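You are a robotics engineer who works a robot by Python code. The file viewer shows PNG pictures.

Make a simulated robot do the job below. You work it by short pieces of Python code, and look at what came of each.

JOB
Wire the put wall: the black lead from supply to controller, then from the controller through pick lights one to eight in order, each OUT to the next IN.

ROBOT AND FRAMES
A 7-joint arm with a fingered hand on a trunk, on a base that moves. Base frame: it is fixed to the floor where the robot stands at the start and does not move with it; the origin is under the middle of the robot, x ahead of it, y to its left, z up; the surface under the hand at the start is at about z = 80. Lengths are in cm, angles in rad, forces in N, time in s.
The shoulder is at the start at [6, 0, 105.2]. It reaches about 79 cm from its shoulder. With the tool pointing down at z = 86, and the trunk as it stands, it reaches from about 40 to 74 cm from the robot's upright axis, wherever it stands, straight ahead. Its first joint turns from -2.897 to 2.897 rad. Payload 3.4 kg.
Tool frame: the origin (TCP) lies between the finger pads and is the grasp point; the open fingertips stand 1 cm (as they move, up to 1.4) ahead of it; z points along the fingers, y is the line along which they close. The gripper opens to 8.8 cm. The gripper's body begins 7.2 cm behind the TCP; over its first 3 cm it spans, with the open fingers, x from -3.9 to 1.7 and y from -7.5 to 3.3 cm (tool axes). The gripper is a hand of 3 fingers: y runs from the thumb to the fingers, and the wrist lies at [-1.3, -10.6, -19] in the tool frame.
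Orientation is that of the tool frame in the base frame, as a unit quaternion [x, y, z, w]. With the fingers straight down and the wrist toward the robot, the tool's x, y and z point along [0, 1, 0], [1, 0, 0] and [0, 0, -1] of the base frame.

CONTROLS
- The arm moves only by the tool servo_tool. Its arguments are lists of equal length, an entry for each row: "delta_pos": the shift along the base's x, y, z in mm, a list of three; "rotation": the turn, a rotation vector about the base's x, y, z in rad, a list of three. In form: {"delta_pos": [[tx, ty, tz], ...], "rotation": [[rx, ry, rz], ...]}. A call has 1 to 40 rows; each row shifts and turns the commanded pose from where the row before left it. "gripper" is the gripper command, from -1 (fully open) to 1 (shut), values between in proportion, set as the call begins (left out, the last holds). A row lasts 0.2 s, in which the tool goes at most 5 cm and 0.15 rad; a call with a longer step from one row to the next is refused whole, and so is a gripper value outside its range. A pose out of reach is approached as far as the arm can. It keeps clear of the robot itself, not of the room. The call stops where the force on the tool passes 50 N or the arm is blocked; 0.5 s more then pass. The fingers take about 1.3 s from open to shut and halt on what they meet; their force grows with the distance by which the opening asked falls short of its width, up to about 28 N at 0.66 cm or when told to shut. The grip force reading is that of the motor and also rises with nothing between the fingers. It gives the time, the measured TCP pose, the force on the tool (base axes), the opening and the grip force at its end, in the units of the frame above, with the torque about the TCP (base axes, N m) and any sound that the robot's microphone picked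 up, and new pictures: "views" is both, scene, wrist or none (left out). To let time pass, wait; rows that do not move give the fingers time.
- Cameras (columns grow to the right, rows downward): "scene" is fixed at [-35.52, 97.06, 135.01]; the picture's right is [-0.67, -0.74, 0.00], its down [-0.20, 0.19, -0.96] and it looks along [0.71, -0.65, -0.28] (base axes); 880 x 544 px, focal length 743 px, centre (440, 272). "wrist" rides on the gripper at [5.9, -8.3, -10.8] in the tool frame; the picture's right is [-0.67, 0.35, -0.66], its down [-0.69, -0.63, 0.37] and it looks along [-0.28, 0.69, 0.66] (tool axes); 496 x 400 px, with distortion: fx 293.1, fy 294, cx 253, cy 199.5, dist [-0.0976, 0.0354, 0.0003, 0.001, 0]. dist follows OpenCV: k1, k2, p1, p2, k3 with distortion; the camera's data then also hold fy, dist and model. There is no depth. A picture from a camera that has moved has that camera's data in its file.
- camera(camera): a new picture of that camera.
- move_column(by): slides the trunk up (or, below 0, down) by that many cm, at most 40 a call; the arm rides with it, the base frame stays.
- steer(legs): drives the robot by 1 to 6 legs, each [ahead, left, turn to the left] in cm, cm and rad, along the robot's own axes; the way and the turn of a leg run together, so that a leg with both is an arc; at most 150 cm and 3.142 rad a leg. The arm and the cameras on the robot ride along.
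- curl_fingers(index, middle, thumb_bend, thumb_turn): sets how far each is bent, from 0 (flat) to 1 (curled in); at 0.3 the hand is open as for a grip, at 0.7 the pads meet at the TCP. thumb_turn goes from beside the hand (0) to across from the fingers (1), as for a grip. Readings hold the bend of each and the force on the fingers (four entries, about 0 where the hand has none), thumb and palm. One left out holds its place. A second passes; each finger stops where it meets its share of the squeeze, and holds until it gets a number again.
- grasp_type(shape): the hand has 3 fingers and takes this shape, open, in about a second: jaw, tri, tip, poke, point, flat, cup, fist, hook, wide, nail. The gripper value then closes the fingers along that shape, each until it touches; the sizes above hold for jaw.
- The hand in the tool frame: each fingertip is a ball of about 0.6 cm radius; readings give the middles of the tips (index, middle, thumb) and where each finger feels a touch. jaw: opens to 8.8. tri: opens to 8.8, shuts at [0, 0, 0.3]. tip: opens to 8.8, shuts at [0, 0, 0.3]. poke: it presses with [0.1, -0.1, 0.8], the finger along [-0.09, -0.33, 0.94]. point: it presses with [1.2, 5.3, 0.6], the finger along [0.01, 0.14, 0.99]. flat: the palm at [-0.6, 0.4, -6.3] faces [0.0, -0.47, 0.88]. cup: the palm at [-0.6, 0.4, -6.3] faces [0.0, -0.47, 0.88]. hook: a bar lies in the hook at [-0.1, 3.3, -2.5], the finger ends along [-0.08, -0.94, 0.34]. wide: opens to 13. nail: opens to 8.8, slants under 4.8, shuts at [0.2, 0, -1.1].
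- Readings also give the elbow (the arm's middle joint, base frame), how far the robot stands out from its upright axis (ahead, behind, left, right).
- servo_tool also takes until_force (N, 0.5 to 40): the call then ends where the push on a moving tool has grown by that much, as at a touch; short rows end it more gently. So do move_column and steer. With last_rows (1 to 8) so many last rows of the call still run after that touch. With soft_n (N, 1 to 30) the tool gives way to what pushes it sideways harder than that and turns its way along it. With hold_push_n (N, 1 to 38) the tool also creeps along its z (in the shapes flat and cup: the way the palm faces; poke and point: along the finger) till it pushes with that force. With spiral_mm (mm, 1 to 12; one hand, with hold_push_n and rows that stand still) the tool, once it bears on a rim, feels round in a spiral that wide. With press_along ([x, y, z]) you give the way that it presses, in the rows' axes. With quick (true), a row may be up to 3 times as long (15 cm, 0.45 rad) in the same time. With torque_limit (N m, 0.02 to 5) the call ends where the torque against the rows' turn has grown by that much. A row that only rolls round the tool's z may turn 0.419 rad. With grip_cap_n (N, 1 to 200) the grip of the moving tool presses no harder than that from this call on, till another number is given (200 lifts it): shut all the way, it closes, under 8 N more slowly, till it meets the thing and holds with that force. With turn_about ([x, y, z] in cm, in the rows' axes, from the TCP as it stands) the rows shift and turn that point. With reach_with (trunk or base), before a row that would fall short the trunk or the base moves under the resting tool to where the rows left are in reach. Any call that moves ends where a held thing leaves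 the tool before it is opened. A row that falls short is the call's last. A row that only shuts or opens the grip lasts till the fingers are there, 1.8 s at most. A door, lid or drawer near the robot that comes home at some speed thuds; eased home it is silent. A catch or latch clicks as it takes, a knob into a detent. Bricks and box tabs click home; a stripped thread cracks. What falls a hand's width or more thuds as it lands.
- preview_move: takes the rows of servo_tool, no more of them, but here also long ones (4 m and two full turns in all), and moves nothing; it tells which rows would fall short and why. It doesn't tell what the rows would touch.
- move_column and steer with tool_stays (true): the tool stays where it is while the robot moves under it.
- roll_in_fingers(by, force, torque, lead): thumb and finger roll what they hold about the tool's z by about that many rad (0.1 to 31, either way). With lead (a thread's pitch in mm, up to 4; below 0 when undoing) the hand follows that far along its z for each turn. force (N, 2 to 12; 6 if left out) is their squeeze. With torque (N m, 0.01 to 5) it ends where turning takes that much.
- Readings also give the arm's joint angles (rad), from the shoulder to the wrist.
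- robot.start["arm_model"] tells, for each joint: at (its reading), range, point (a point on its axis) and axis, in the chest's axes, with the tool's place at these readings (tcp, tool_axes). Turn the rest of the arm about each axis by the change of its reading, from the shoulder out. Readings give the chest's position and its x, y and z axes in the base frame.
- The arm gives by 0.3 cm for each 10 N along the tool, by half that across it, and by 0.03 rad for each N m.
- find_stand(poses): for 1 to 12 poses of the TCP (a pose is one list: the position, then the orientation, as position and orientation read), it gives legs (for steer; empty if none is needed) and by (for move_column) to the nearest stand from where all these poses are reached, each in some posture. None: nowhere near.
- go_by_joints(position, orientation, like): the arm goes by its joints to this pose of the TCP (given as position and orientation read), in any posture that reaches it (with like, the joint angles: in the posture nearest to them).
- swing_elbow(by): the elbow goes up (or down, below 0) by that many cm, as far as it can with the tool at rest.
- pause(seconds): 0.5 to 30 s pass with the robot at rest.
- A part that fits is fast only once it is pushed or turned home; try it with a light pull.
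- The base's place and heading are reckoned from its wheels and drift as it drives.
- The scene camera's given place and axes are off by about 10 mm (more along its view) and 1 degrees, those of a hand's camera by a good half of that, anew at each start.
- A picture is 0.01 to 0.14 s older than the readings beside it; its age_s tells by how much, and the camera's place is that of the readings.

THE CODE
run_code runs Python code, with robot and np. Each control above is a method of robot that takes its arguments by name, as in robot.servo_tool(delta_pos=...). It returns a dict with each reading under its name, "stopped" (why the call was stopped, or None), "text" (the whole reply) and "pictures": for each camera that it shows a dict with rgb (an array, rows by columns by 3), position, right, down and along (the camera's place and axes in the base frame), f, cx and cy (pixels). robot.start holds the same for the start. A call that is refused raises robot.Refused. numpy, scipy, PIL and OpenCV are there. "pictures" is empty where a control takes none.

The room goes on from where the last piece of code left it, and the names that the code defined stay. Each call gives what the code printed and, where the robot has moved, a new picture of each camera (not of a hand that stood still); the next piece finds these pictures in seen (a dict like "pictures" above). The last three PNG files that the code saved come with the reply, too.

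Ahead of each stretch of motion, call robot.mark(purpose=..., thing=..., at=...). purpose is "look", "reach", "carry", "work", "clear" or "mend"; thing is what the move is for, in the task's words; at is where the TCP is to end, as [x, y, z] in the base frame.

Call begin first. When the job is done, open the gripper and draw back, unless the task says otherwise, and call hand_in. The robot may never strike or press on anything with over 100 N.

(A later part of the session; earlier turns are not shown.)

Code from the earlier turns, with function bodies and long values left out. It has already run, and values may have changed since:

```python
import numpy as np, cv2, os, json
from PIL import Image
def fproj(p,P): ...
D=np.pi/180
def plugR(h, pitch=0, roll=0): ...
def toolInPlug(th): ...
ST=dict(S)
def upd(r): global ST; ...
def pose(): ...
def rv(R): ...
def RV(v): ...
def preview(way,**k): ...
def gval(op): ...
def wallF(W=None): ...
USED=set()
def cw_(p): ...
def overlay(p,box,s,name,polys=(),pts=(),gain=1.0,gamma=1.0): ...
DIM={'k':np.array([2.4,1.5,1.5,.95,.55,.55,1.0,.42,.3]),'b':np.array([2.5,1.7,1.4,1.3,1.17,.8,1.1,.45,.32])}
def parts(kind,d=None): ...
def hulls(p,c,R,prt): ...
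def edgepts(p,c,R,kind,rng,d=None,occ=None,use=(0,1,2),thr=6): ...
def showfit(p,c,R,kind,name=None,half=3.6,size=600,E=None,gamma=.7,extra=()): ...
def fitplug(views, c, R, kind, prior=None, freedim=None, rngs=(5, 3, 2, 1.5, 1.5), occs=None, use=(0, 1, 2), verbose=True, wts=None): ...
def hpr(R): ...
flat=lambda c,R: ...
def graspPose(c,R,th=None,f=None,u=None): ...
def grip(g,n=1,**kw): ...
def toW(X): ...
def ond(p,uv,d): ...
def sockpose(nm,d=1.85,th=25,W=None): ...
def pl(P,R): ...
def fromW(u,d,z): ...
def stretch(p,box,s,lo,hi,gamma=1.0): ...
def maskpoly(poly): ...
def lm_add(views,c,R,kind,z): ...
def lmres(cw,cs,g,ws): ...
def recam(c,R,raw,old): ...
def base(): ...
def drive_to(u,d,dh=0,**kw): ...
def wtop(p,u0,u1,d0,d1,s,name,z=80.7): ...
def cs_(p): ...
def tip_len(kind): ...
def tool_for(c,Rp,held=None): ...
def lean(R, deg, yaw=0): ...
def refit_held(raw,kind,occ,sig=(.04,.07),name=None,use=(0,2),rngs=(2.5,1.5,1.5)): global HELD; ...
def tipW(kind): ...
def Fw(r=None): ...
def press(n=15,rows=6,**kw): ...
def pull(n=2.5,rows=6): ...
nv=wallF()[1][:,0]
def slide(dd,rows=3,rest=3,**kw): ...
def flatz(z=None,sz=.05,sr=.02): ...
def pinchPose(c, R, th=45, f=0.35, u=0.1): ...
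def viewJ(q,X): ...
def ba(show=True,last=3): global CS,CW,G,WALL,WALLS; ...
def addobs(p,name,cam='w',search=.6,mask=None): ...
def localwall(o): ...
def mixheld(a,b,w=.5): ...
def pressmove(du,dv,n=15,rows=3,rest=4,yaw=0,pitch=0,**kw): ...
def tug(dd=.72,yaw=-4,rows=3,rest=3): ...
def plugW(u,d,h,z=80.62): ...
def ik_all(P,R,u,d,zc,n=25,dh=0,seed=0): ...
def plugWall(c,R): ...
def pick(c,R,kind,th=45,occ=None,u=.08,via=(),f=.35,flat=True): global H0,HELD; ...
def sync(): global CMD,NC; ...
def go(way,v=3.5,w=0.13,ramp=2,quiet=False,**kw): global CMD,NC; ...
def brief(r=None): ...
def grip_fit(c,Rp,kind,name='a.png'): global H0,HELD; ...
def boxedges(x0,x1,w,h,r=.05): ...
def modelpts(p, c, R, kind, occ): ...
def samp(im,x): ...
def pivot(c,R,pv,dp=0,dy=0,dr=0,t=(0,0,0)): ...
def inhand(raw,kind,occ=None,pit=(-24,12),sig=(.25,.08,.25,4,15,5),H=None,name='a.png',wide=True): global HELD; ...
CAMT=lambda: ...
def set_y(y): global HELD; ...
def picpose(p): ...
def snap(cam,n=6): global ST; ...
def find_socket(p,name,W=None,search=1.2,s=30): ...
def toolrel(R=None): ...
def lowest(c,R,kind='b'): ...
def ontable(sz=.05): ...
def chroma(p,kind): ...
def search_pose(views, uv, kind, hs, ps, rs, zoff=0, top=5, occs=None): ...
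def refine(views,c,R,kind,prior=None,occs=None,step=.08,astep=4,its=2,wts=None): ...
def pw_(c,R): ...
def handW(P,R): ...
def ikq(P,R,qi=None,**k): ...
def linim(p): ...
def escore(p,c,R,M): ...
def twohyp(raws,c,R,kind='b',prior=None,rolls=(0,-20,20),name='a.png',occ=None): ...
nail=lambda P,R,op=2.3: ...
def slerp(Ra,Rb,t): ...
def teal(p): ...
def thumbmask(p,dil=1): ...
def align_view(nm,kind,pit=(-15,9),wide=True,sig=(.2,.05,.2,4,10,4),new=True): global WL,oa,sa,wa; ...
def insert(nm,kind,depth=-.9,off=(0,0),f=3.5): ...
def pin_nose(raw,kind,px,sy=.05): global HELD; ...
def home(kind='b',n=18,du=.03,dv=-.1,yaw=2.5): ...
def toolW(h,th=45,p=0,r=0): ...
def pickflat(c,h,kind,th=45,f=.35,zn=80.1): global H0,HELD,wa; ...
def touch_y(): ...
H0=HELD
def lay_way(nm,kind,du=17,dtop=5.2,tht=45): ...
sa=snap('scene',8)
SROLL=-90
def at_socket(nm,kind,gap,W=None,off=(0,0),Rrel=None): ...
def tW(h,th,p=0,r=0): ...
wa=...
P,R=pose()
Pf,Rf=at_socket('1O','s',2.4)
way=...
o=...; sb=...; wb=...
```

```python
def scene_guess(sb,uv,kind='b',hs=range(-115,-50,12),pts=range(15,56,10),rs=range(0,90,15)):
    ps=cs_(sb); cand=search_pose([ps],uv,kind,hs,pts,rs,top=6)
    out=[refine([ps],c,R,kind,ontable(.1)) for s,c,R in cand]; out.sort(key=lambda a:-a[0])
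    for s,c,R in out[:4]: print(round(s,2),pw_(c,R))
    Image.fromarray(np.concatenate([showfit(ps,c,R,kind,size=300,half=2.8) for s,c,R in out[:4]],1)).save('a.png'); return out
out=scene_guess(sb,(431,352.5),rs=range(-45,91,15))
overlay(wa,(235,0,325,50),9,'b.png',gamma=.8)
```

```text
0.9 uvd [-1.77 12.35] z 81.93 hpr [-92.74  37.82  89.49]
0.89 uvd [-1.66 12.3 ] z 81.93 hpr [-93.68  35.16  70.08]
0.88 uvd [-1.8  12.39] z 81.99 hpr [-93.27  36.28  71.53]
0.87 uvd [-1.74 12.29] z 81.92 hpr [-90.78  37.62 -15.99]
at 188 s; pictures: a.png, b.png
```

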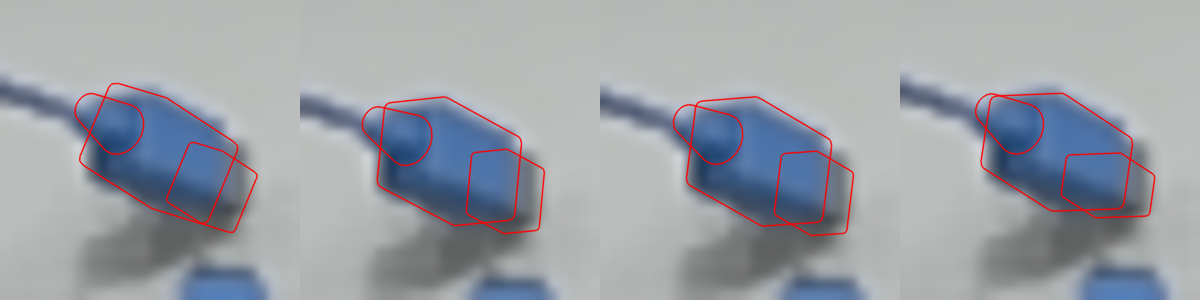

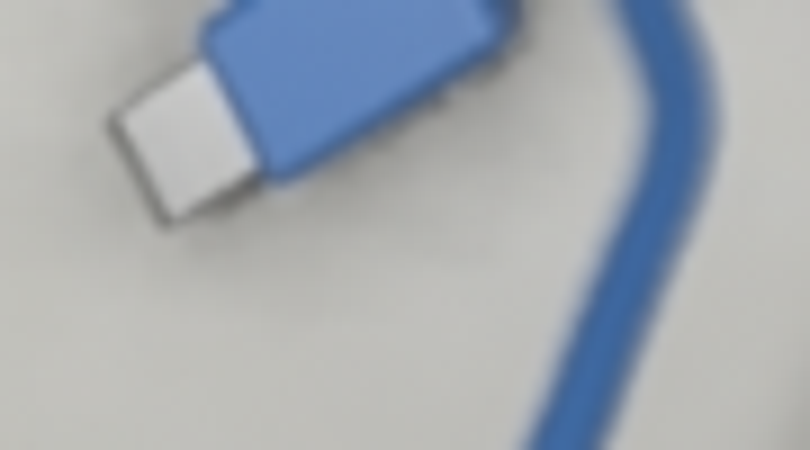

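```python
c2=fromW(-1.7,12.3,81.93); Rp2=wallF()[1]@plugR(-93,36,-22)
Pg,Rg=pinchPose(c2,Rp2,52,f=.4,u=0); handW(Pg,Rg)
HN=(Rg.T@(c2-Pg),Rg.T@Rp2); HELD=HN; Pf,Rf=at_socket('2I','s',2.4)
P,R=pose(); tl=wallF()[1][:,1]
Ph=Pg+[0,0,3.2]-tl*1.2
way=[(P+tl*2.6-nv*2.5,R),(P+tl*3-nv*5+[0,0,6],R),(fromW(-3,12,105),slerp(R,Rg,.35)),(fromW(1.5,12.5,94),Rg),(Ph,Rg)]
o=preview(way+[(Pg,Rg),(Pg+[0,0,5],Rg),(fromW(-2,11,95),slerp(Rg,Rf,.6)),(Pf,Rf),at_socket('2I','s',-1.6)],v=4.5,w=.15)
if 'every row' in o['text']:
    robot.mark(purpose='clear',thing='blue plug in light 1 OUT',at=way[0][0].tolist())
    grip(gval(3.2)); sync()
    robot.mark(purpose='reach',thing='blue lead, second plug for light 2 IN',at=Pg.tolist())
    go(way,v=3)
    wa=snap('wrist'); sa=snap('scene',8); addobs(wa,'wA3'); ba(last=1)
    outs=twohyp([wa,sa],c2,Rp2,prior=ontable(.15))
```

```text
{'index': [-2.4, 10.1, 81.5], 'thumb': [-1.6, 14.4, 82.9], 'knuckle': [-4.4, 7.9, 87.1], 'palm': [-3.1, 11.9, 90.7], 'flange': [-3.7, 14.6, 97.1], 'wrist': [-4.6, 17.1, 103.5], 'cam': [-9.2, 19.8, 94.7], 'thumbbase': [-2.5, 15.5, 87.6]}
39 rows; every row is in reach
fingertips at the last pose, as now bent (base frame): [[71.1, 15.8, 99.5], [66.8, 18.9, 100.4], [71.0, 16.0, 101.4]]
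t 190.1 pos [69.6, 23.7, 100.23] F [0.58, 0.26, -0.17] open 3.45 ff [0.1, 0.0, 0.1] q [-0.98  1.46 -1.44  0.86 -2.47 -1.09  1.08] elb z 112.85   
t 195.7 pos [61.07, 10.31, 85.43] F [-0.4, -0.3, 0.5] open 3.41 ff [0.0, 0.1, 0.1] q [-0.96  1.32 -1.26  1.65 -1.67 -0.87  2.17] elb z 116.03   
   err [-0.36  0.03 -0.23] [-0.25 -0.21 -0.42]
wA3 6I 7O 8I 7tl 7tr 7bl 7br
CW [0.01 0.73 0.36] [-0.18  0.42 -0.21] WALL [ 73.58  11.72 100.27] 11.0
  wA3 7 mean [0.85 0.07] chi 0.8
0 [np.float64(0.63), np.float64(0.63), np.float64(0.63)] uvd [-1.54 12.16] z 81.85 hpr [-89.37  34.54 -13.53] low 80.08
90 [np.float64(0.709), np.float64(0.708), np.float64(0.707)] uvd [-1.46 12.14] z 81.76 hpr [-92.95  32.39  68.21] low 79.91
at 196 s; pictures: scene, wrist, a.png
```

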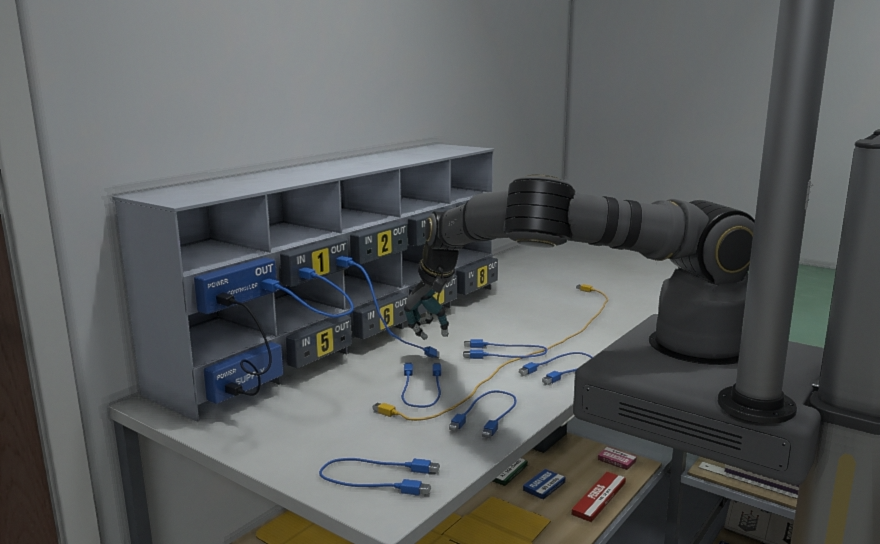

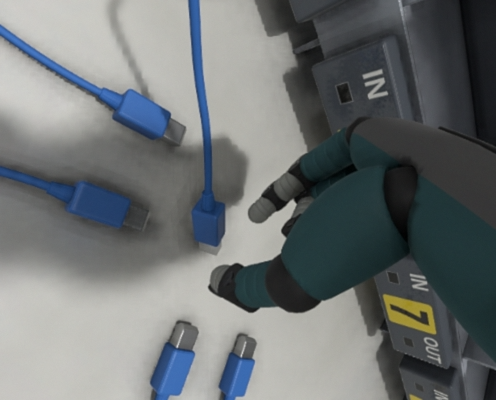

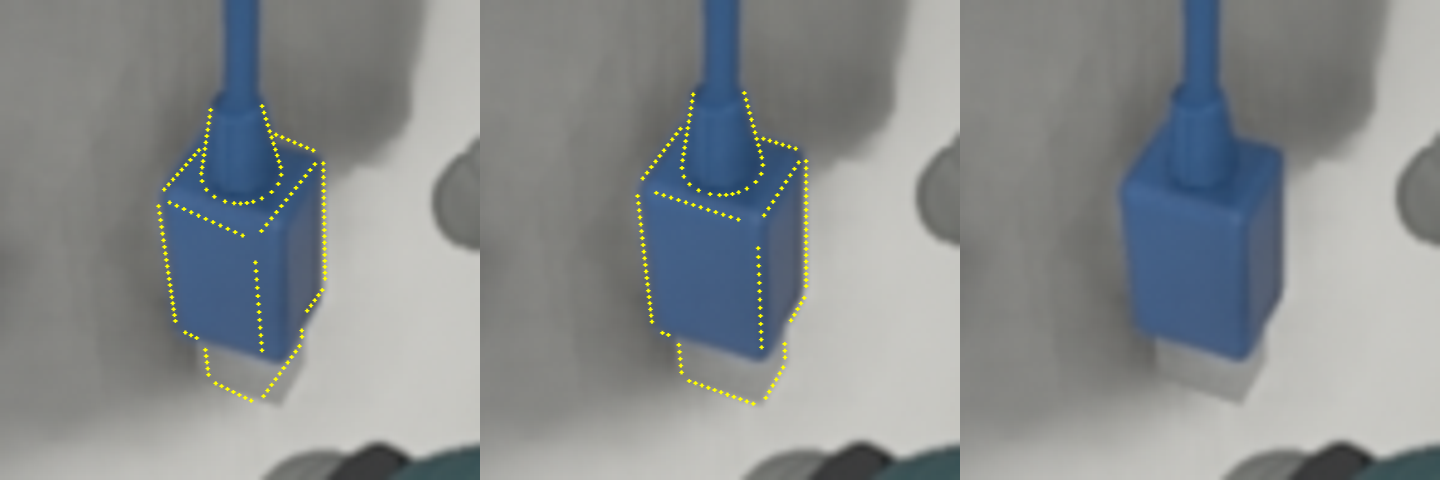

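```python
def pick_any(c2,Rp2,kind,th=52,f=.4,op=None):
    global HELD,wa,H0
    Pg,Rg=pinchPose(c2,Rp2,th,f=f,u=0); Pg[2]+=max(0,80.1-nail(Pg,Rg))
    kw={} if op is None else dict(gripper=gval(op))
    o=go([(Pg,Rg)],v=1.2,ramp=1,until_force=2.5,**kw)
    if o['stopped']: return False
    grip(1,grip_cap_n=15)
    if touch_y() is None: return False
    wa=snap('wrist'); P,R=pose(); HELD=(R.T@(c2+Rp2[:,1]*((P-c2)@Rp2[:,1]+touch_y())-P),R.T@Rp2)
    c,Q=inhand(wa,kind,occ=thumbmask(wa,3),pit=(-6,6),wide=False,sig=(.15,.04,.15,3,4,3)); H0=HELD
    print('HELD',HELD[0],hpr(toolInPlug(45)@HELD[1])); return True
s,c2,R2=outs[1]; Rp2=R2@plugR(0,0,-90)
ok=pick_any(c2,Rp2,'s',54)
if ok:
    P,R=pose(); Pf,Rf=at_socket('2I','s',2.4)
    way=[(P+[0,0,5],R),(fromW(-1,11,94),slerp(R,Rf,.5)),(Pf-nv*1.5,Rf),(Pf,Rf)]
    handW(*at_socket('2I','s',-1.3)); o=preview(way,v=3)
```

```text
t 197.6 pos [61.3, 11.44, 82.17] F [0.9, 0.4, 0.4] open 3.41 ff [0.0, 0.0, 0.1] q [-0.99  1.42 -1.23  1.6  -1.68 -0.78  2.24] elb z 113.02   
   err [-0.09  0.14 -0.09] [ 0.49 -0.27 -0.11]
t 199.6 pos [61.13, 11.32, 82.36] F [0.04, -0.08, 0.02] open 1.09 ff [12.3, 0.1, 13.5] q [-0.99  1.42 -1.23  1.6  -1.68 -0.78  2.24] elb z 112.98   [[0.61, 0.62, 0.33], None, [-0.09, -0.69, 0.14]]
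inhand 0.51 [-0.04  0.01  0.06  1.54  2.78 -5.31] alt pitch [2.82 3.02 1.47] | rel wall hpr [-92.46  35.54 -26.87] tip uvd [  0.55 -19.84  12.36] pinch in plug [-0.44 -0.01 -0.26]
HELD [-0.46  0.01  0.52] [ 1.35 11.42 -5.38]
{'index': [-4.5, 1.5, 97.9], 'thumb': [-4.0, 1.6, 102.5], 'knuckle': [-8.0, 6.8, 97.5], 'palm': [-9.5, 8.0, 102.6], 'flange': [-12.3, 12.4, 107.2], 'wrist': [-14.9, 17.2, 111.6], 'cam': [-5.1, 14.8, 109.7], 'thumbbase': [-6.2, 5.3, 105.0]}
22 rows; every row is in reach
fingertips at the last pose, as now bent (base frame): [[67.5, 14.3, 99.4], [63.0, 17.4, 100.8], [67.4, 14.5, 101.5]]
at 201 s; pictures: scene, wrist, a.png
```

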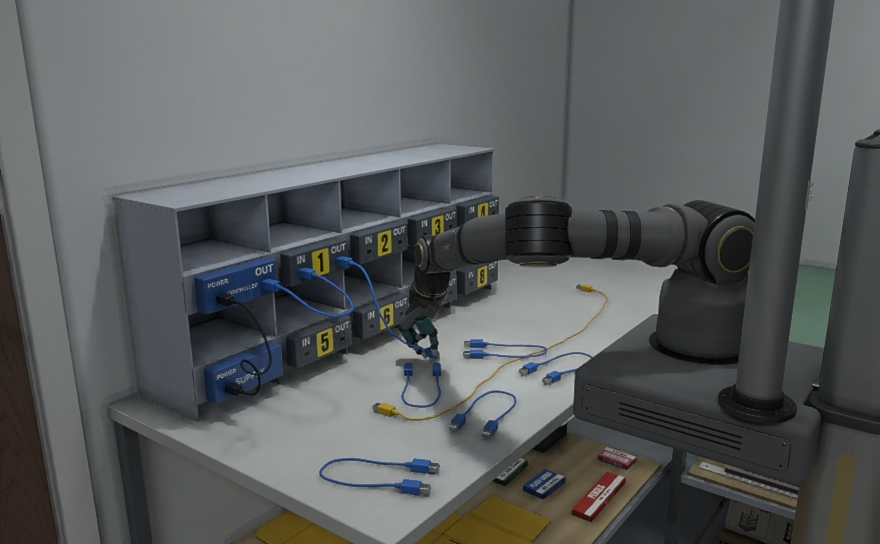

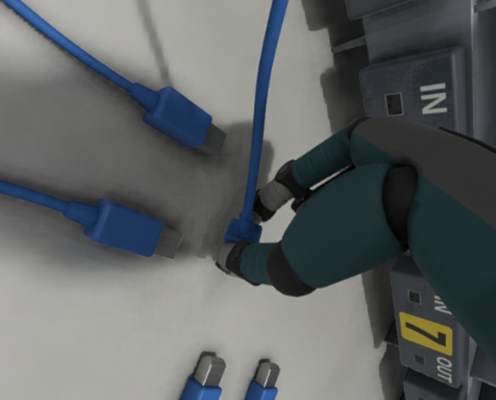

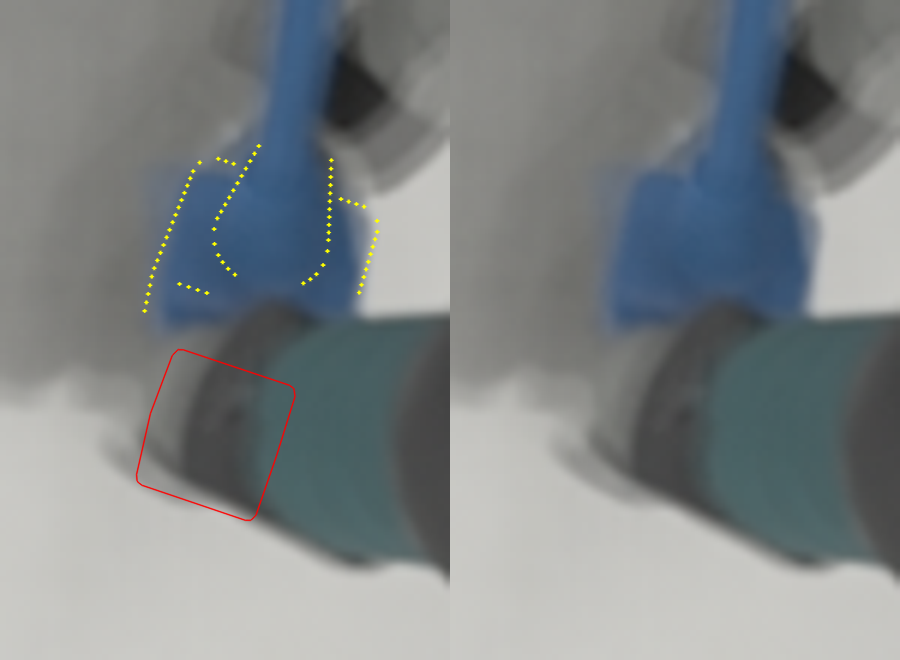

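```python
o=upd(robot.pause(seconds=.5)); brief(o); print(o['fingertips'])
wa=snap('wrist'); sa=snap('scene')
P,R=pose(); c0,R0=P+R@H0[0],R@H0[1]; best=[]
p=cw_(wa); occ=thumbmask(wa,3)
for dy in(-24,-12,0,12):
    for dr in(-30,-15,0,15):
        for dp in(-10,0):
            c1,R1=pivot(c0,R0,P+R@np.array([0,0,.3]),dp,dy,dr); M=modelpts(p,c1,R1,'s',occ)
            s,a,b=max((escore(p,c1+p['right']*a+p['down']*b,R1,M),a,b) for a in np.arange(-.3,.31,.075) for b in np.arange(-.3,.31,.075)); best.append((s,c1+p['right']*a+p['down']*b,R1))
best.sort(key=lambda a:-a[0]); res=[refine([p],c1,R1,'s',lambda c,Q:np.r_[((c-P)@R[:,1]-touch_y())/.1],occs=[occ],step=.05,astep=3) for s,c1,R1 in best[:5]]; res.sort(key=lambda a:-a[0])
for s,c1,R1 in res: print(round(s,2),R.T@(c1-P),hpr(toolInPlug(45)@R.T@R1))
s,c1,R1=res[0]; M=modelpts(p,c1,R1,'s',occ)
Image.fromarray(np.concatenate([overlay(wa,(205,190,280,300),6,None,(),[(fproj(p,c1+M[0]@R1.T),(255,255,0))],gamma=.6),overlay(wa,(205,190,280,300),6,None,gamma=.6),showfit(cs_(sa),c1,R1,'s',size=660,half=3.5)],1)).save('a.png')
```

```text
t 201.4 pos [61.23, 11.4, 82.36] F [-0.11, -0.19, 0.48] open 0.92 ff [13.7, 0.0, 14.1] q [-0.99  1.42 -1.23  1.6  -1.68 -0.78  2.24] elb z 113.01   [[0.47, 0.58, 0.27], None, [0.37, -0.85, 0.16]]
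[[0.44, 0.9, 0.42], [-0.69, -0.13, -4.92], [0.16, -1.26, 0.19]]
0.69 [-0.16 -0.09  0.43] [ 1.83  7.69 -5.62]
0.68 [-0.21 -0.01  0.53] [ 1.24  7.35 -5.96]
0.67 [-0.14 -0.15  0.37] [ 1.08  7.24 -6.59]
0.57 [-0.02 -0.06  0.48] [ 7.79 16.61 -9.57]
0.52 [-0.22 -0.11  0.58] [-8.12  7.27 -8.68]
at 201 s; pictures: scene, wrist, a.png
```

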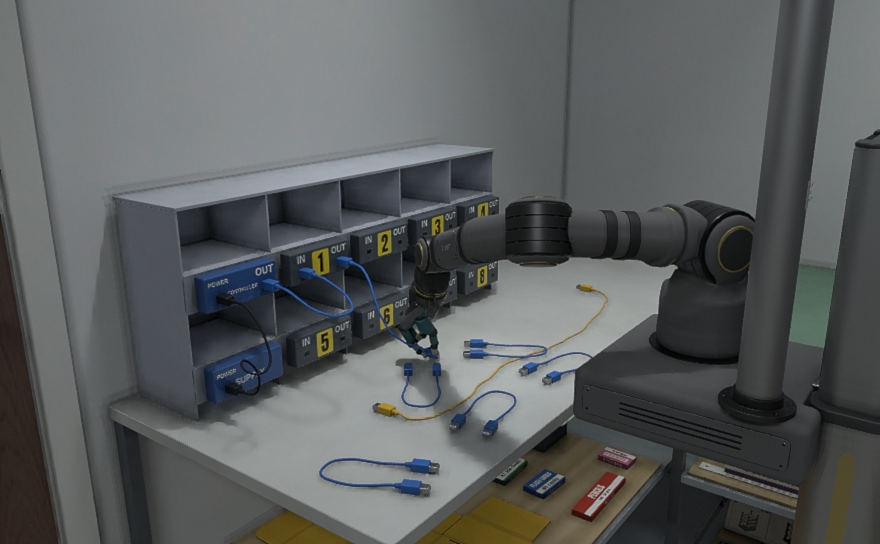

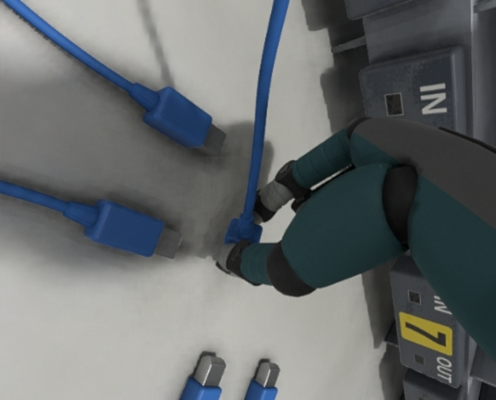

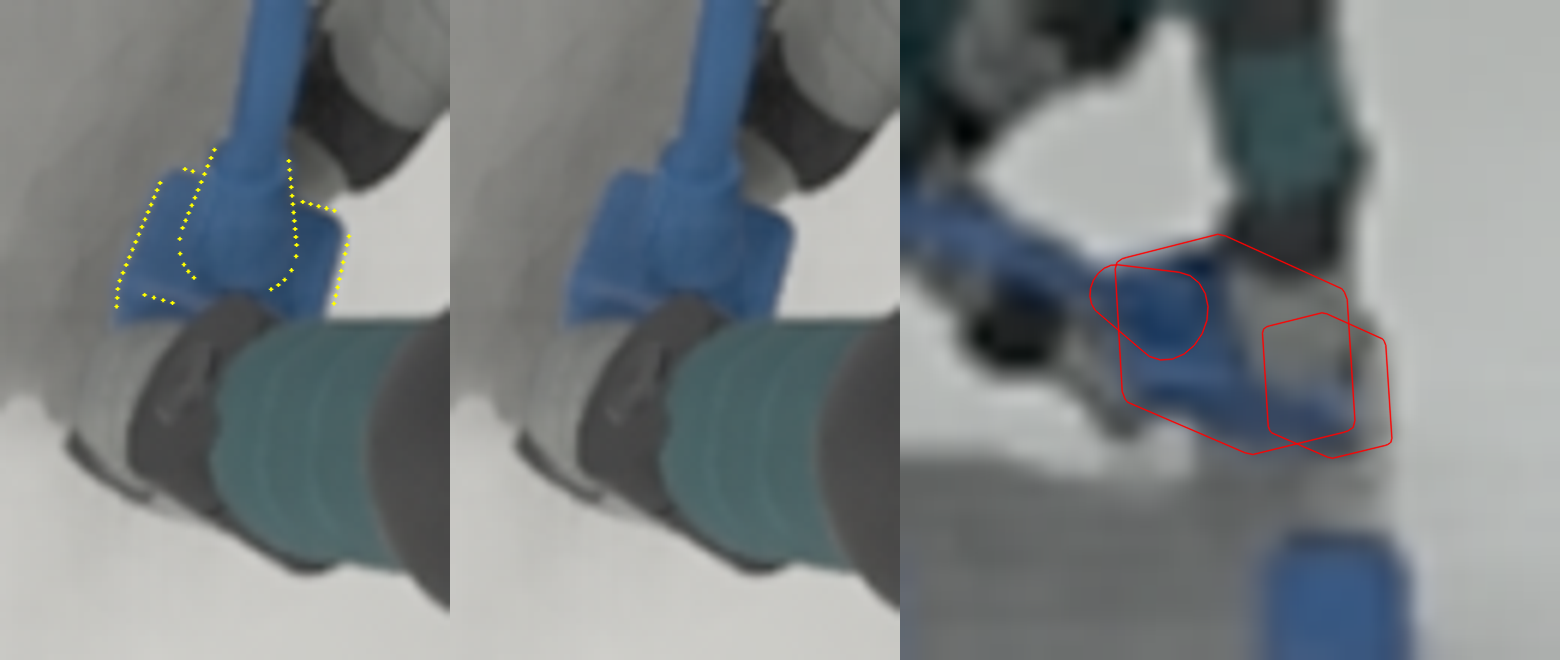

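```python
HELD=(R.T@(c1-P),R.T@R1); set_y(-.13); H0=HELD
P,R=pose(); Pf,Rf=at_socket('2I','s',2.4)
robot.mark(purpose='carry',thing='blue lead, second plug to light 2 IN',at=Pf.tolist())
way=[(P+[0,0,5],R),(fromW(-1,11,94),slerp(R,Rf,.5)),(Pf-nv*1.5,Rf),(Pf,Rf)]
go(way,v=3); set_y(touch_y())
c,Q=align_view('2I','s',pit=(-15,9))
```

```text
t 205.9 pos [67.34, 15.31, 100.23] F [-0.3, -0.2, -0.2] open 0.88 ff [13.7, 0.0, 13.5] q [-1.26  1.27 -1.36  1.62 -2.3  -0.52  0.69] elb z 116.89   [[0.36, 0.62, 0.29], None, [0.41, -0.75, 0.16]]
   err [-0.21  0.04  0.09] [-0.06 -0.16 -0.24]
w2I 2I 2O 6O 7I 7O 1br 2tl 2tr 2bl 2br 6tl 6tr 6bl 6br 7tl 7tr 7bl 7br
CW [0.01 0.71 0.36] [-0.2   0.42 -0.2 ] WALL [ 73.59  11.74 100.26] 10.98
  w2I 18 mean [-0.89 -0.75] chi 0.9
local shift u,v,d [-0.08  0.01 -0.07]
inhand 0.62 [-0.03  0.03 -0.16  3.77  5.58  2.13] alt pitch [6.47 5.4  5.3 ] | rel wall hpr [ -5.84   3.62 -88.33] tip uvd [-4.11 -0.25  2.51] pinch in plug [-0.23 -0.02  0.13]
at 206 s; pictures: scene, wrist, a.png
```

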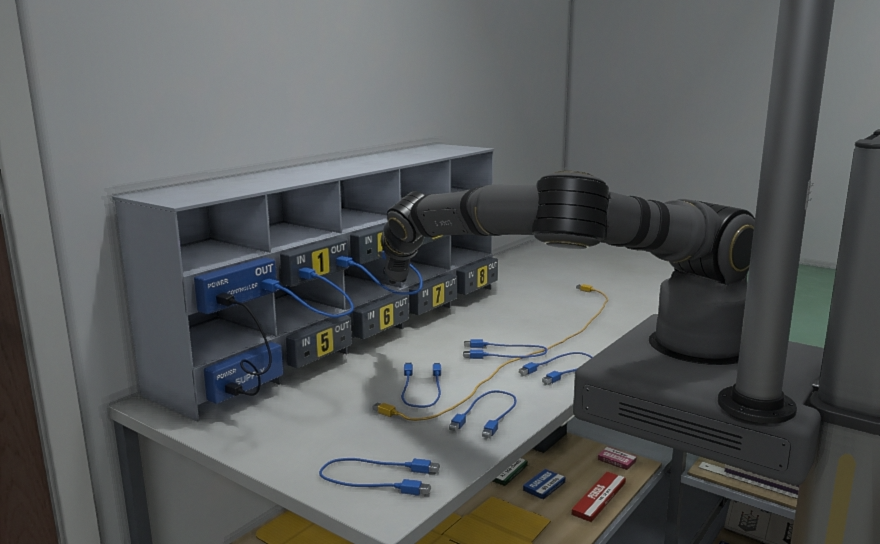

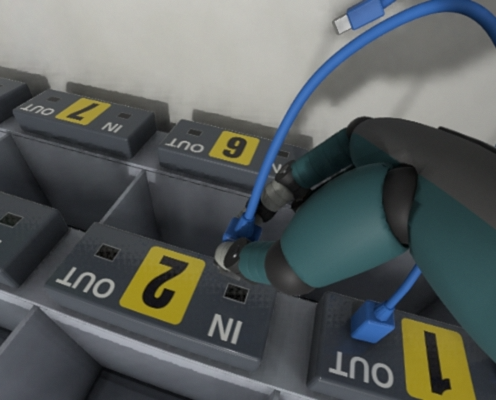

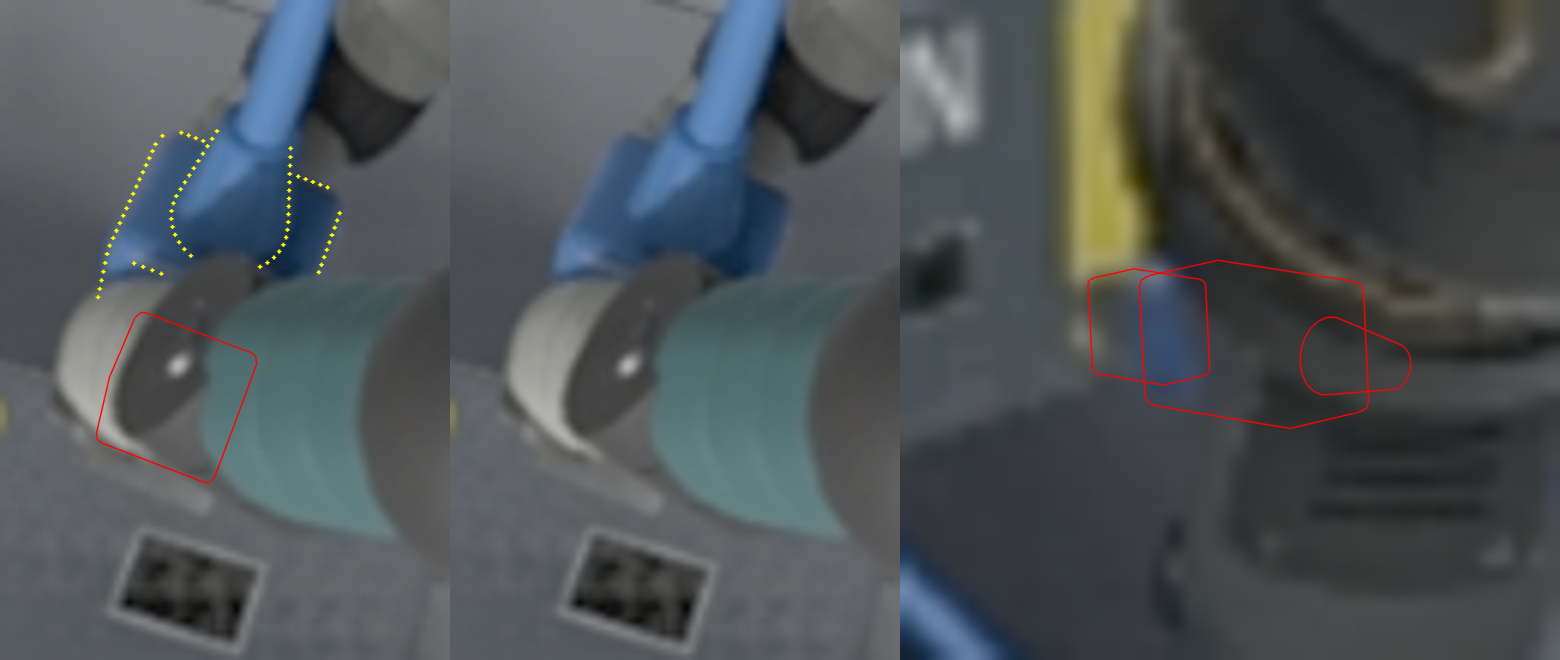

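```python
def pin_nose(raw,kind,px6,sy=.04,name='a.png'):
    global HELD
    px=(np.array(px6)+.5)/6-.5+[205,195]
    p=cw_(raw); P,Rt=pose(); c0,R0=P+Rt@HELD[0],Rt@HELD[1]; d=DIM['b' if kind=='y' else kind]; N=np.array([d[0]/2+d[3]-.04,-d[4]/2+.03,0]); occ=thumbmask(raw,3)
    pr=lambda c,R:np.r_[(fproj(p,c+R@N)-px)/.35,((c-c0)@Rt)[1]/sy,rv(R@R0.T)/(5*D)]
    s,c,Q=refine([p],c0,R0,kind,pr,occs=[occ],step=.05,astep=2,its=3)
    HELD=(Rt.T@(c-P),Rt.T@Q); print('pinned %.2f'%s,'hpr',hpr(wallF()[1].T@Q),'tip',tipW(kind),'res',fproj(p,c+Q@N)-px)
    if name:
        M=modelpts(p,c,Q,kind,occ); overlay(raw,(205,195,280,305),5,name,[(hulls(p,c,Q,parts(kind))[1][0],(255,0,0))],[(fproj(p,c+M[0]@Q.T),(255,255,0))],gamma=.6)
    return c,Q
c,Q=pin_nose(wa,'s',(150,491),name='b.png')
insert('2I','s')
wb=snap('wrist'); set_y(touch_y()); c,Q=inhand(wb,'s',occ=thumbmask(wb,3),pit=(-6,6),wide=False,sig=(.15,.04,.15,2,6,3))
```

```text
pinned 0.63 hpr [ -4.84  -2.91 -87.37] tip [-4.17  0.02  2.38] res [-0.13  0.06]
t 208.2 pos [70.25, 15.87, 100.24] F [2.1, 0.9, -0.4] open 0.85 ff [13.7, 0.0, 13.5] q [-1.15  1.26 -1.32  1.5  -2.32 -0.54  0.58] elb z 117.41 STOP stopped in row 8: the force on the tool changed by as much as was aske  [[0.41, 0.66, 0.3], None, [0.37, -0.73, 0.26]]
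   err [-0.38 -0.24 -0.04] [-0.12 -0.13 -0.05]
tip [-4.41 -0.02 -0.56] F [-0.48 -0.4  -2.23]
inhand 0.70 [ 0.05  0.   -0.04 -0.74  1.84 -1.25] alt pitch [1.91 1.76 1.87] | rel wall hpr [ -1.86  -0.93 -91.24] tip uvd [-4.42 -0.05 -0.56] pinch in plug [-0.37 -0.02  0.14]
at 208 s; pictures: scene, wrist, b.png, a.png
```

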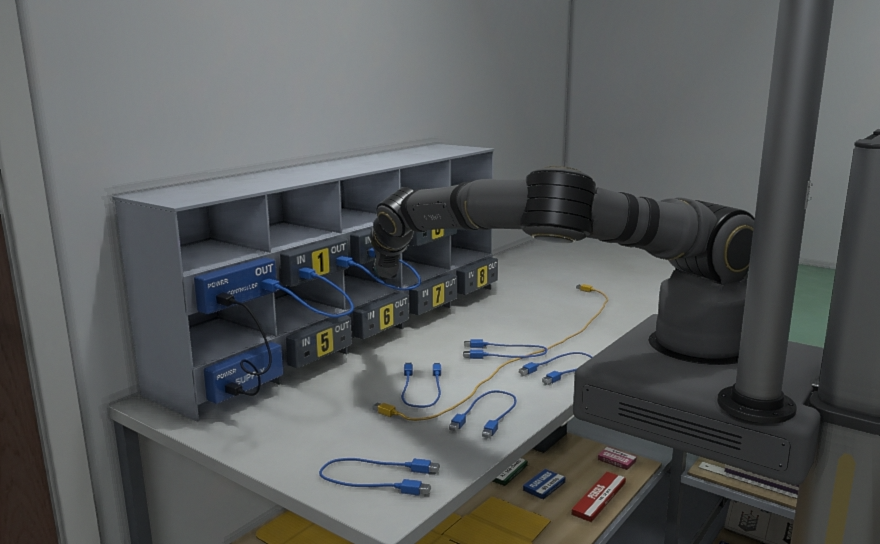

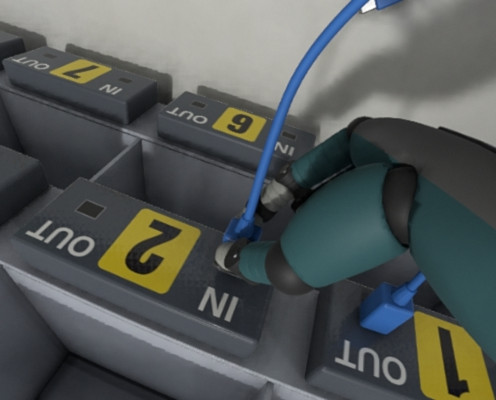

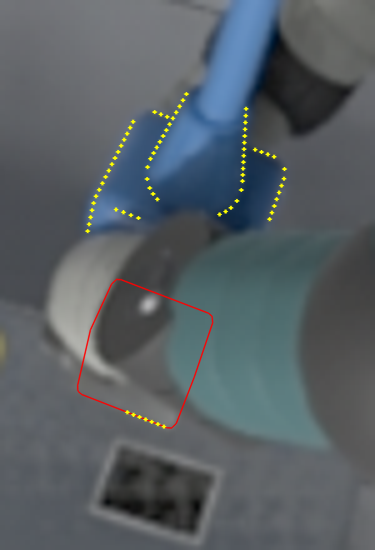

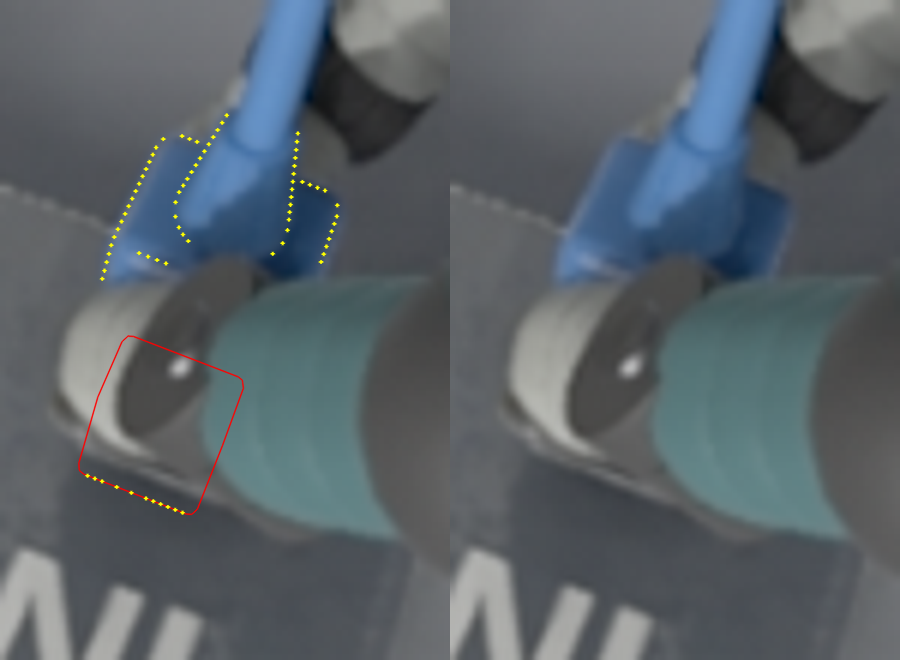

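```python
def seat(nm,kind,du=None,dv=None,n=18):
    global wb
    Rw=wallF()[1]; side=kind=='s'; sg=-np.sign(SROLL)
    yaw,pit=(0,1.5*sg) if side else (2.5,0)
    o=pressmove((0.03 if du is None else du),((0 if side else -.08) if dv is None else dv),n,rows=4,rest=7,yaw=yaw,pitch=pit,grip_cap_n=24); print('tip',tipW(kind),'F',Fw())
    if 'heard' in o:
        r=-(Rw[:,2]*yaw+Rw[:,1]*pit)*D/3*.8
        o=upd(robot.servo_tool(delta_pos=[(-Rw[:,0]*11/3).tolist()]*3+[[0,0,0]]*3,rotation=[r.tolist()]*3+[[0,0,0]]*3)); brief(o); print('pull',Fw()); USED.add(nm); return True
    wb=snap('wrist'); set_y(touch_y()); inhand(wb,kind,occ=thumbmask(wb,3),pit=(-9,9),wide=True,sig=(.2,.05,.15,4,6,3)); return False
ok=seat('2I','s',du=-.02)
```

```text
t 210.5 pos [70.55, 15.86, 100.24] F [-16.08, -5.0, -1.88] open 0.79 ff [26.0, 0.0, 24.3] q [-1.11  1.27 -1.32  1.43 -2.33 -0.61  0.58] elb z 116.95   [[0.11, 0.68, 0.31], None, [0.36, -0.63, 0.14]]
tip [-4.21 -0.1  -0.87] F [ 1.85 -1.88 16.74]
inhand 0.62 [-0.26  0.01  0.07  3.21  2.74  0.99] alt pitch [2.76 3.76 4.88] | rel wall hpr [ -4.81   4.41 -90.62] tip uvd [-4.09 -0.32 -0.67] pinch in plug [-0.21 -0.05  0.1 ]
at 211 s; pictures: scene, wrist, a.png
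```

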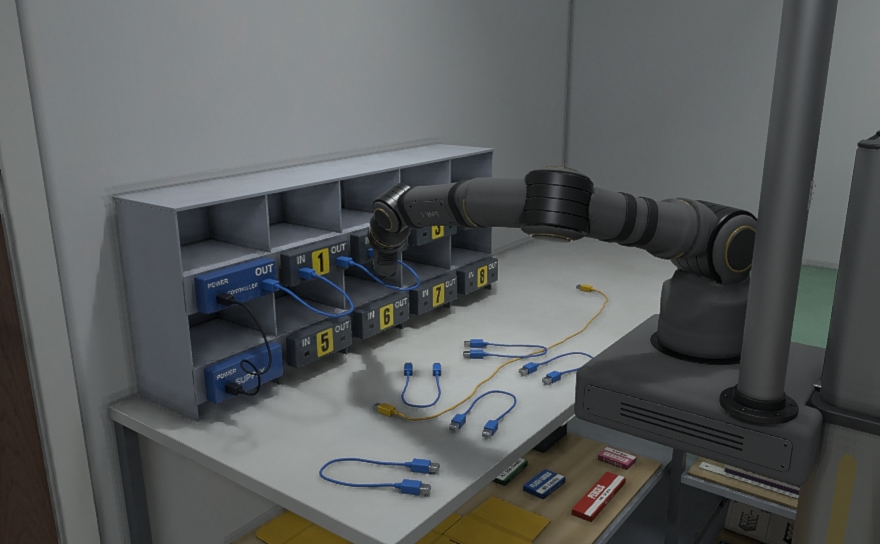

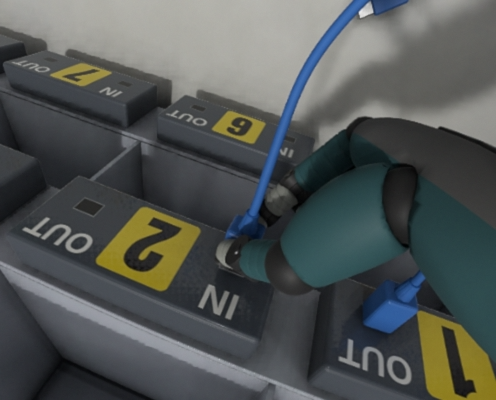

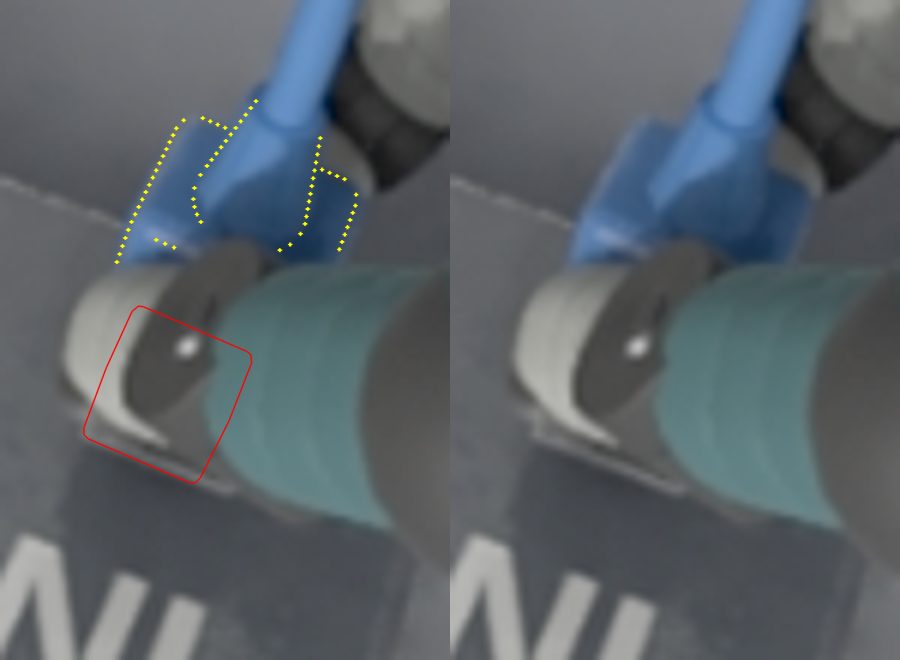

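```python
o=pressmove(.22,-.1,15,rows=3,rest=6); print('tip',tipW('s'),'F',Fw())
if 'heard' not in o:
    wb=snap('wrist'); set_y(touch_y()); inhand(wb,'s',occ=thumbmask(wb,3),pit=(-9,9),wide=True,sig=(.2,.05,.15,4,6,3))
```

```text
t 212.5 pos [70.48, 15.87, 100.21] F [-14.91, -3.03, 0.04] open 0.78 ff [25.0, 0.0, 25.1] q [-1.11  1.26 -1.32  1.44 -2.33 -0.6   0.58] elb z 116.95   [[0.08, 0.62, 0.32], None, [0.42, -0.6, 0.17]]
tip [-4.16 -0.35 -0.62] F [ 0.13  0.04 15.21]
inhand 0.65 [ 0.05  0.01  0.04  0.15 -0.57  0.19] alt pitch [-0.66 -0.97 -0.56] | rel wall hpr [ -4.11   4.27 -90.57] tip uvd [-4.36 -0.32 -0.69] pinch in plug [-0.17 -0.01  0.06]
at 213 s; pictures: scene, wrist, a.png
```

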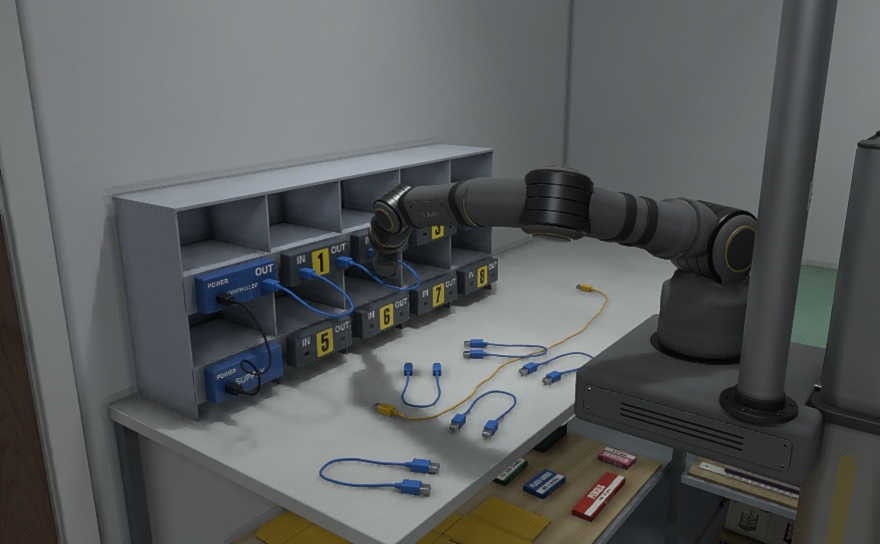

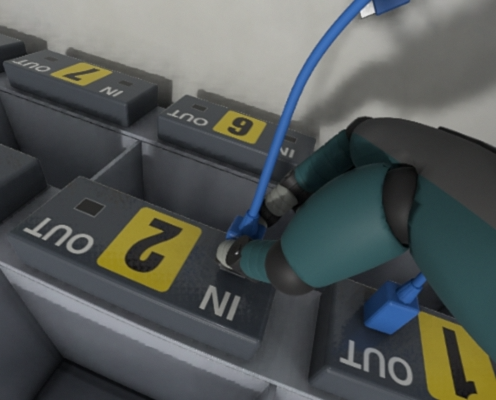

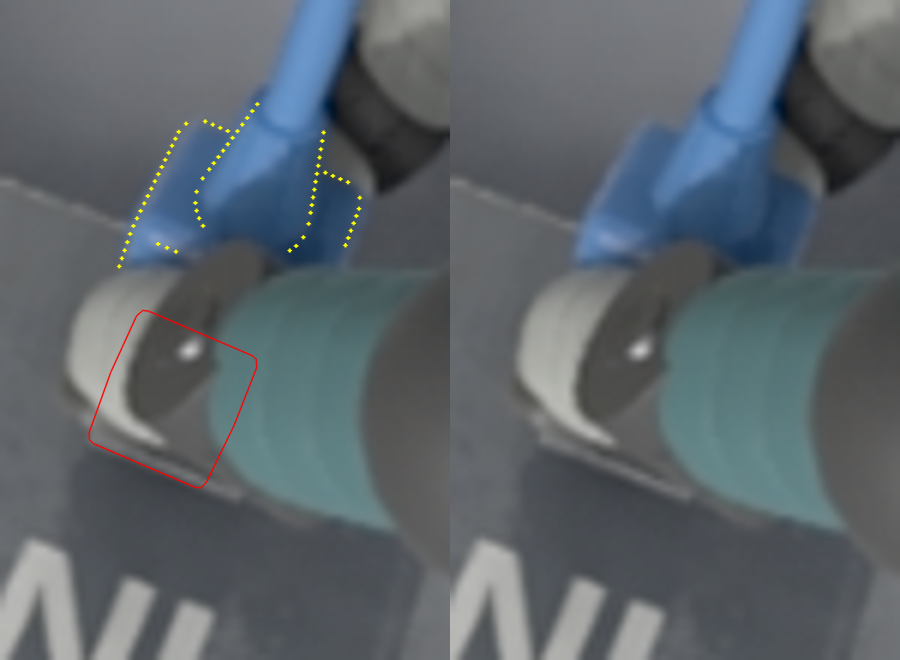

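```python
o=pressmove(.17,-.13,5,rows=4,rest=2,yaw=3,pitch=-3.5); print('tip',tipW('s'),'F',Fw())
wb=snap('wrist'); set_y(touch_y()); c,Q=inhand(wb,'s',occ=thumbmask(wb,3),pit=(-9,9),wide=False,sig=(.2,.05,.15,4,6,3))
print(ST['moment'])
```

```text
t 213.9 pos [70.53, 15.67, 100.25] F [-6.75, -0.7, 0.11] open 0.73 ff [24.3, 0.1, 24.1] q [-1.14  1.22 -1.28  1.55 -2.29 -0.44  0.49] elb z 118.31   [[0.1, 0.67, 0.27], None, [0.27, -0.82, 0.14]]
tip [-4.18 -0.1  -0.62] F [-0.6   0.11  6.76]
inhand 0.67 [ 0.2   0.02  0.05  0.27  2.22 -0.45] alt pitch [2.44 2.77 2.52] | rel wall hpr [ -3.27   1.1  -90.68] tip uvd [-4.31 -0.02 -0.65] pinch in plug [-0.22 -0.02 -0.01]
[-0.04, 0.05, -0.05]
at 214 s; pictures: scene, wrist, a.png
```

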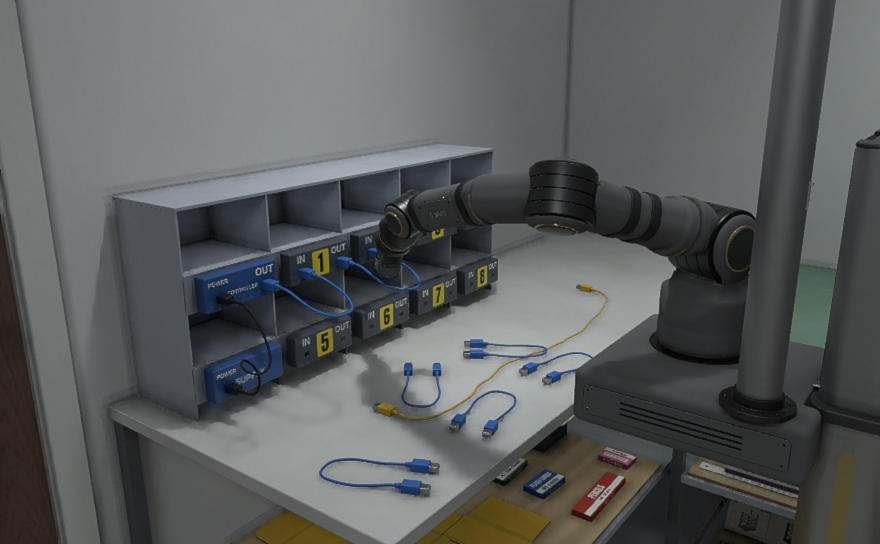

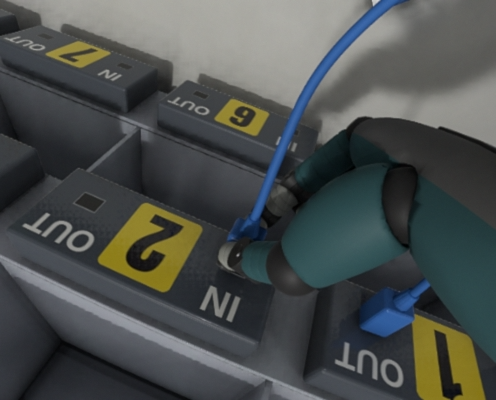

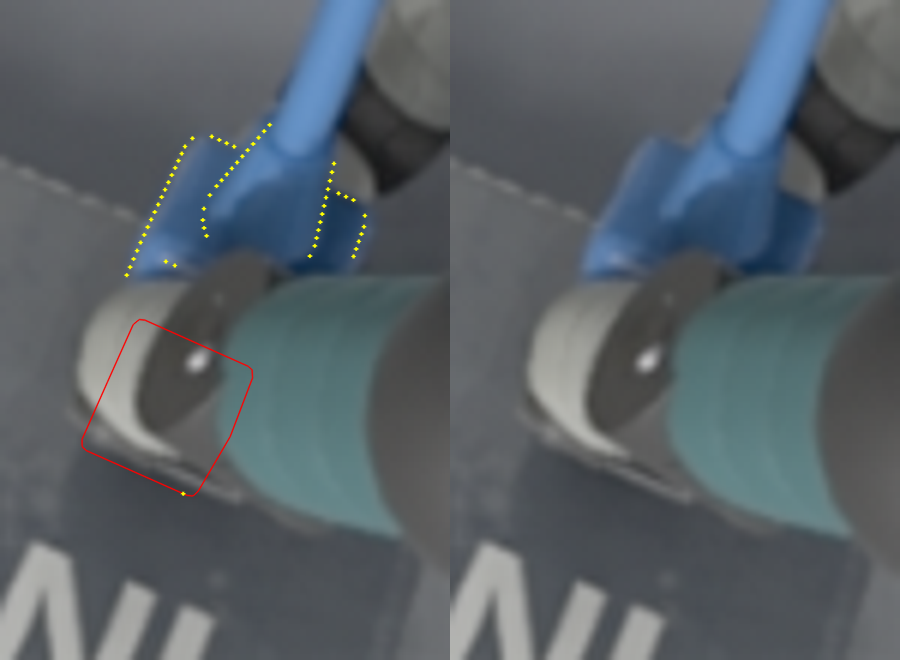

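```python
o=pressmove(.06,0,18,rows=3,rest=7); print('tip',tipW('s'),'F',Fw())
if 'heard' not in o:
    wb=snap('wrist'); set_y(touch_y()); inhand(wb,'s',occ=thumbmask(wb,3),pit=(-9,9),wide=False,sig=(.2,.05,.15,4,6,3)); print(ST['moment'])
```

```text
t 216.1 pos [70.68, 15.55, 100.18] F [-15.84, -1.86, 0.31] open 0.83 ff [25.9, 0.0, 27.1] q [-1.13  1.23 -1.28  1.52 -2.29 -0.45  0.49] elb z 117.95   [[0.1, 0.57, 0.32], None, [0.19, -0.78, 0.16]]
tip [-3.99 -0.1  -0.8 ] F [-1.19  0.31 15.9 ]
inhand 0.64 [-0.06  0.05 -0.02 -1.15 -4.49 -1.2 ] alt pitch [-4.33 -4.46 -4.3 ] | rel wall hpr [  1.19   0.14 -91.84] tip uvd [-4.36 -0.07 -0.63] pinch in plug [-0.08 -0.05 -0.  ]
[-0.08, 0.03, -0.08]
at 216 s; pictures: scene, wrist, a.png
```

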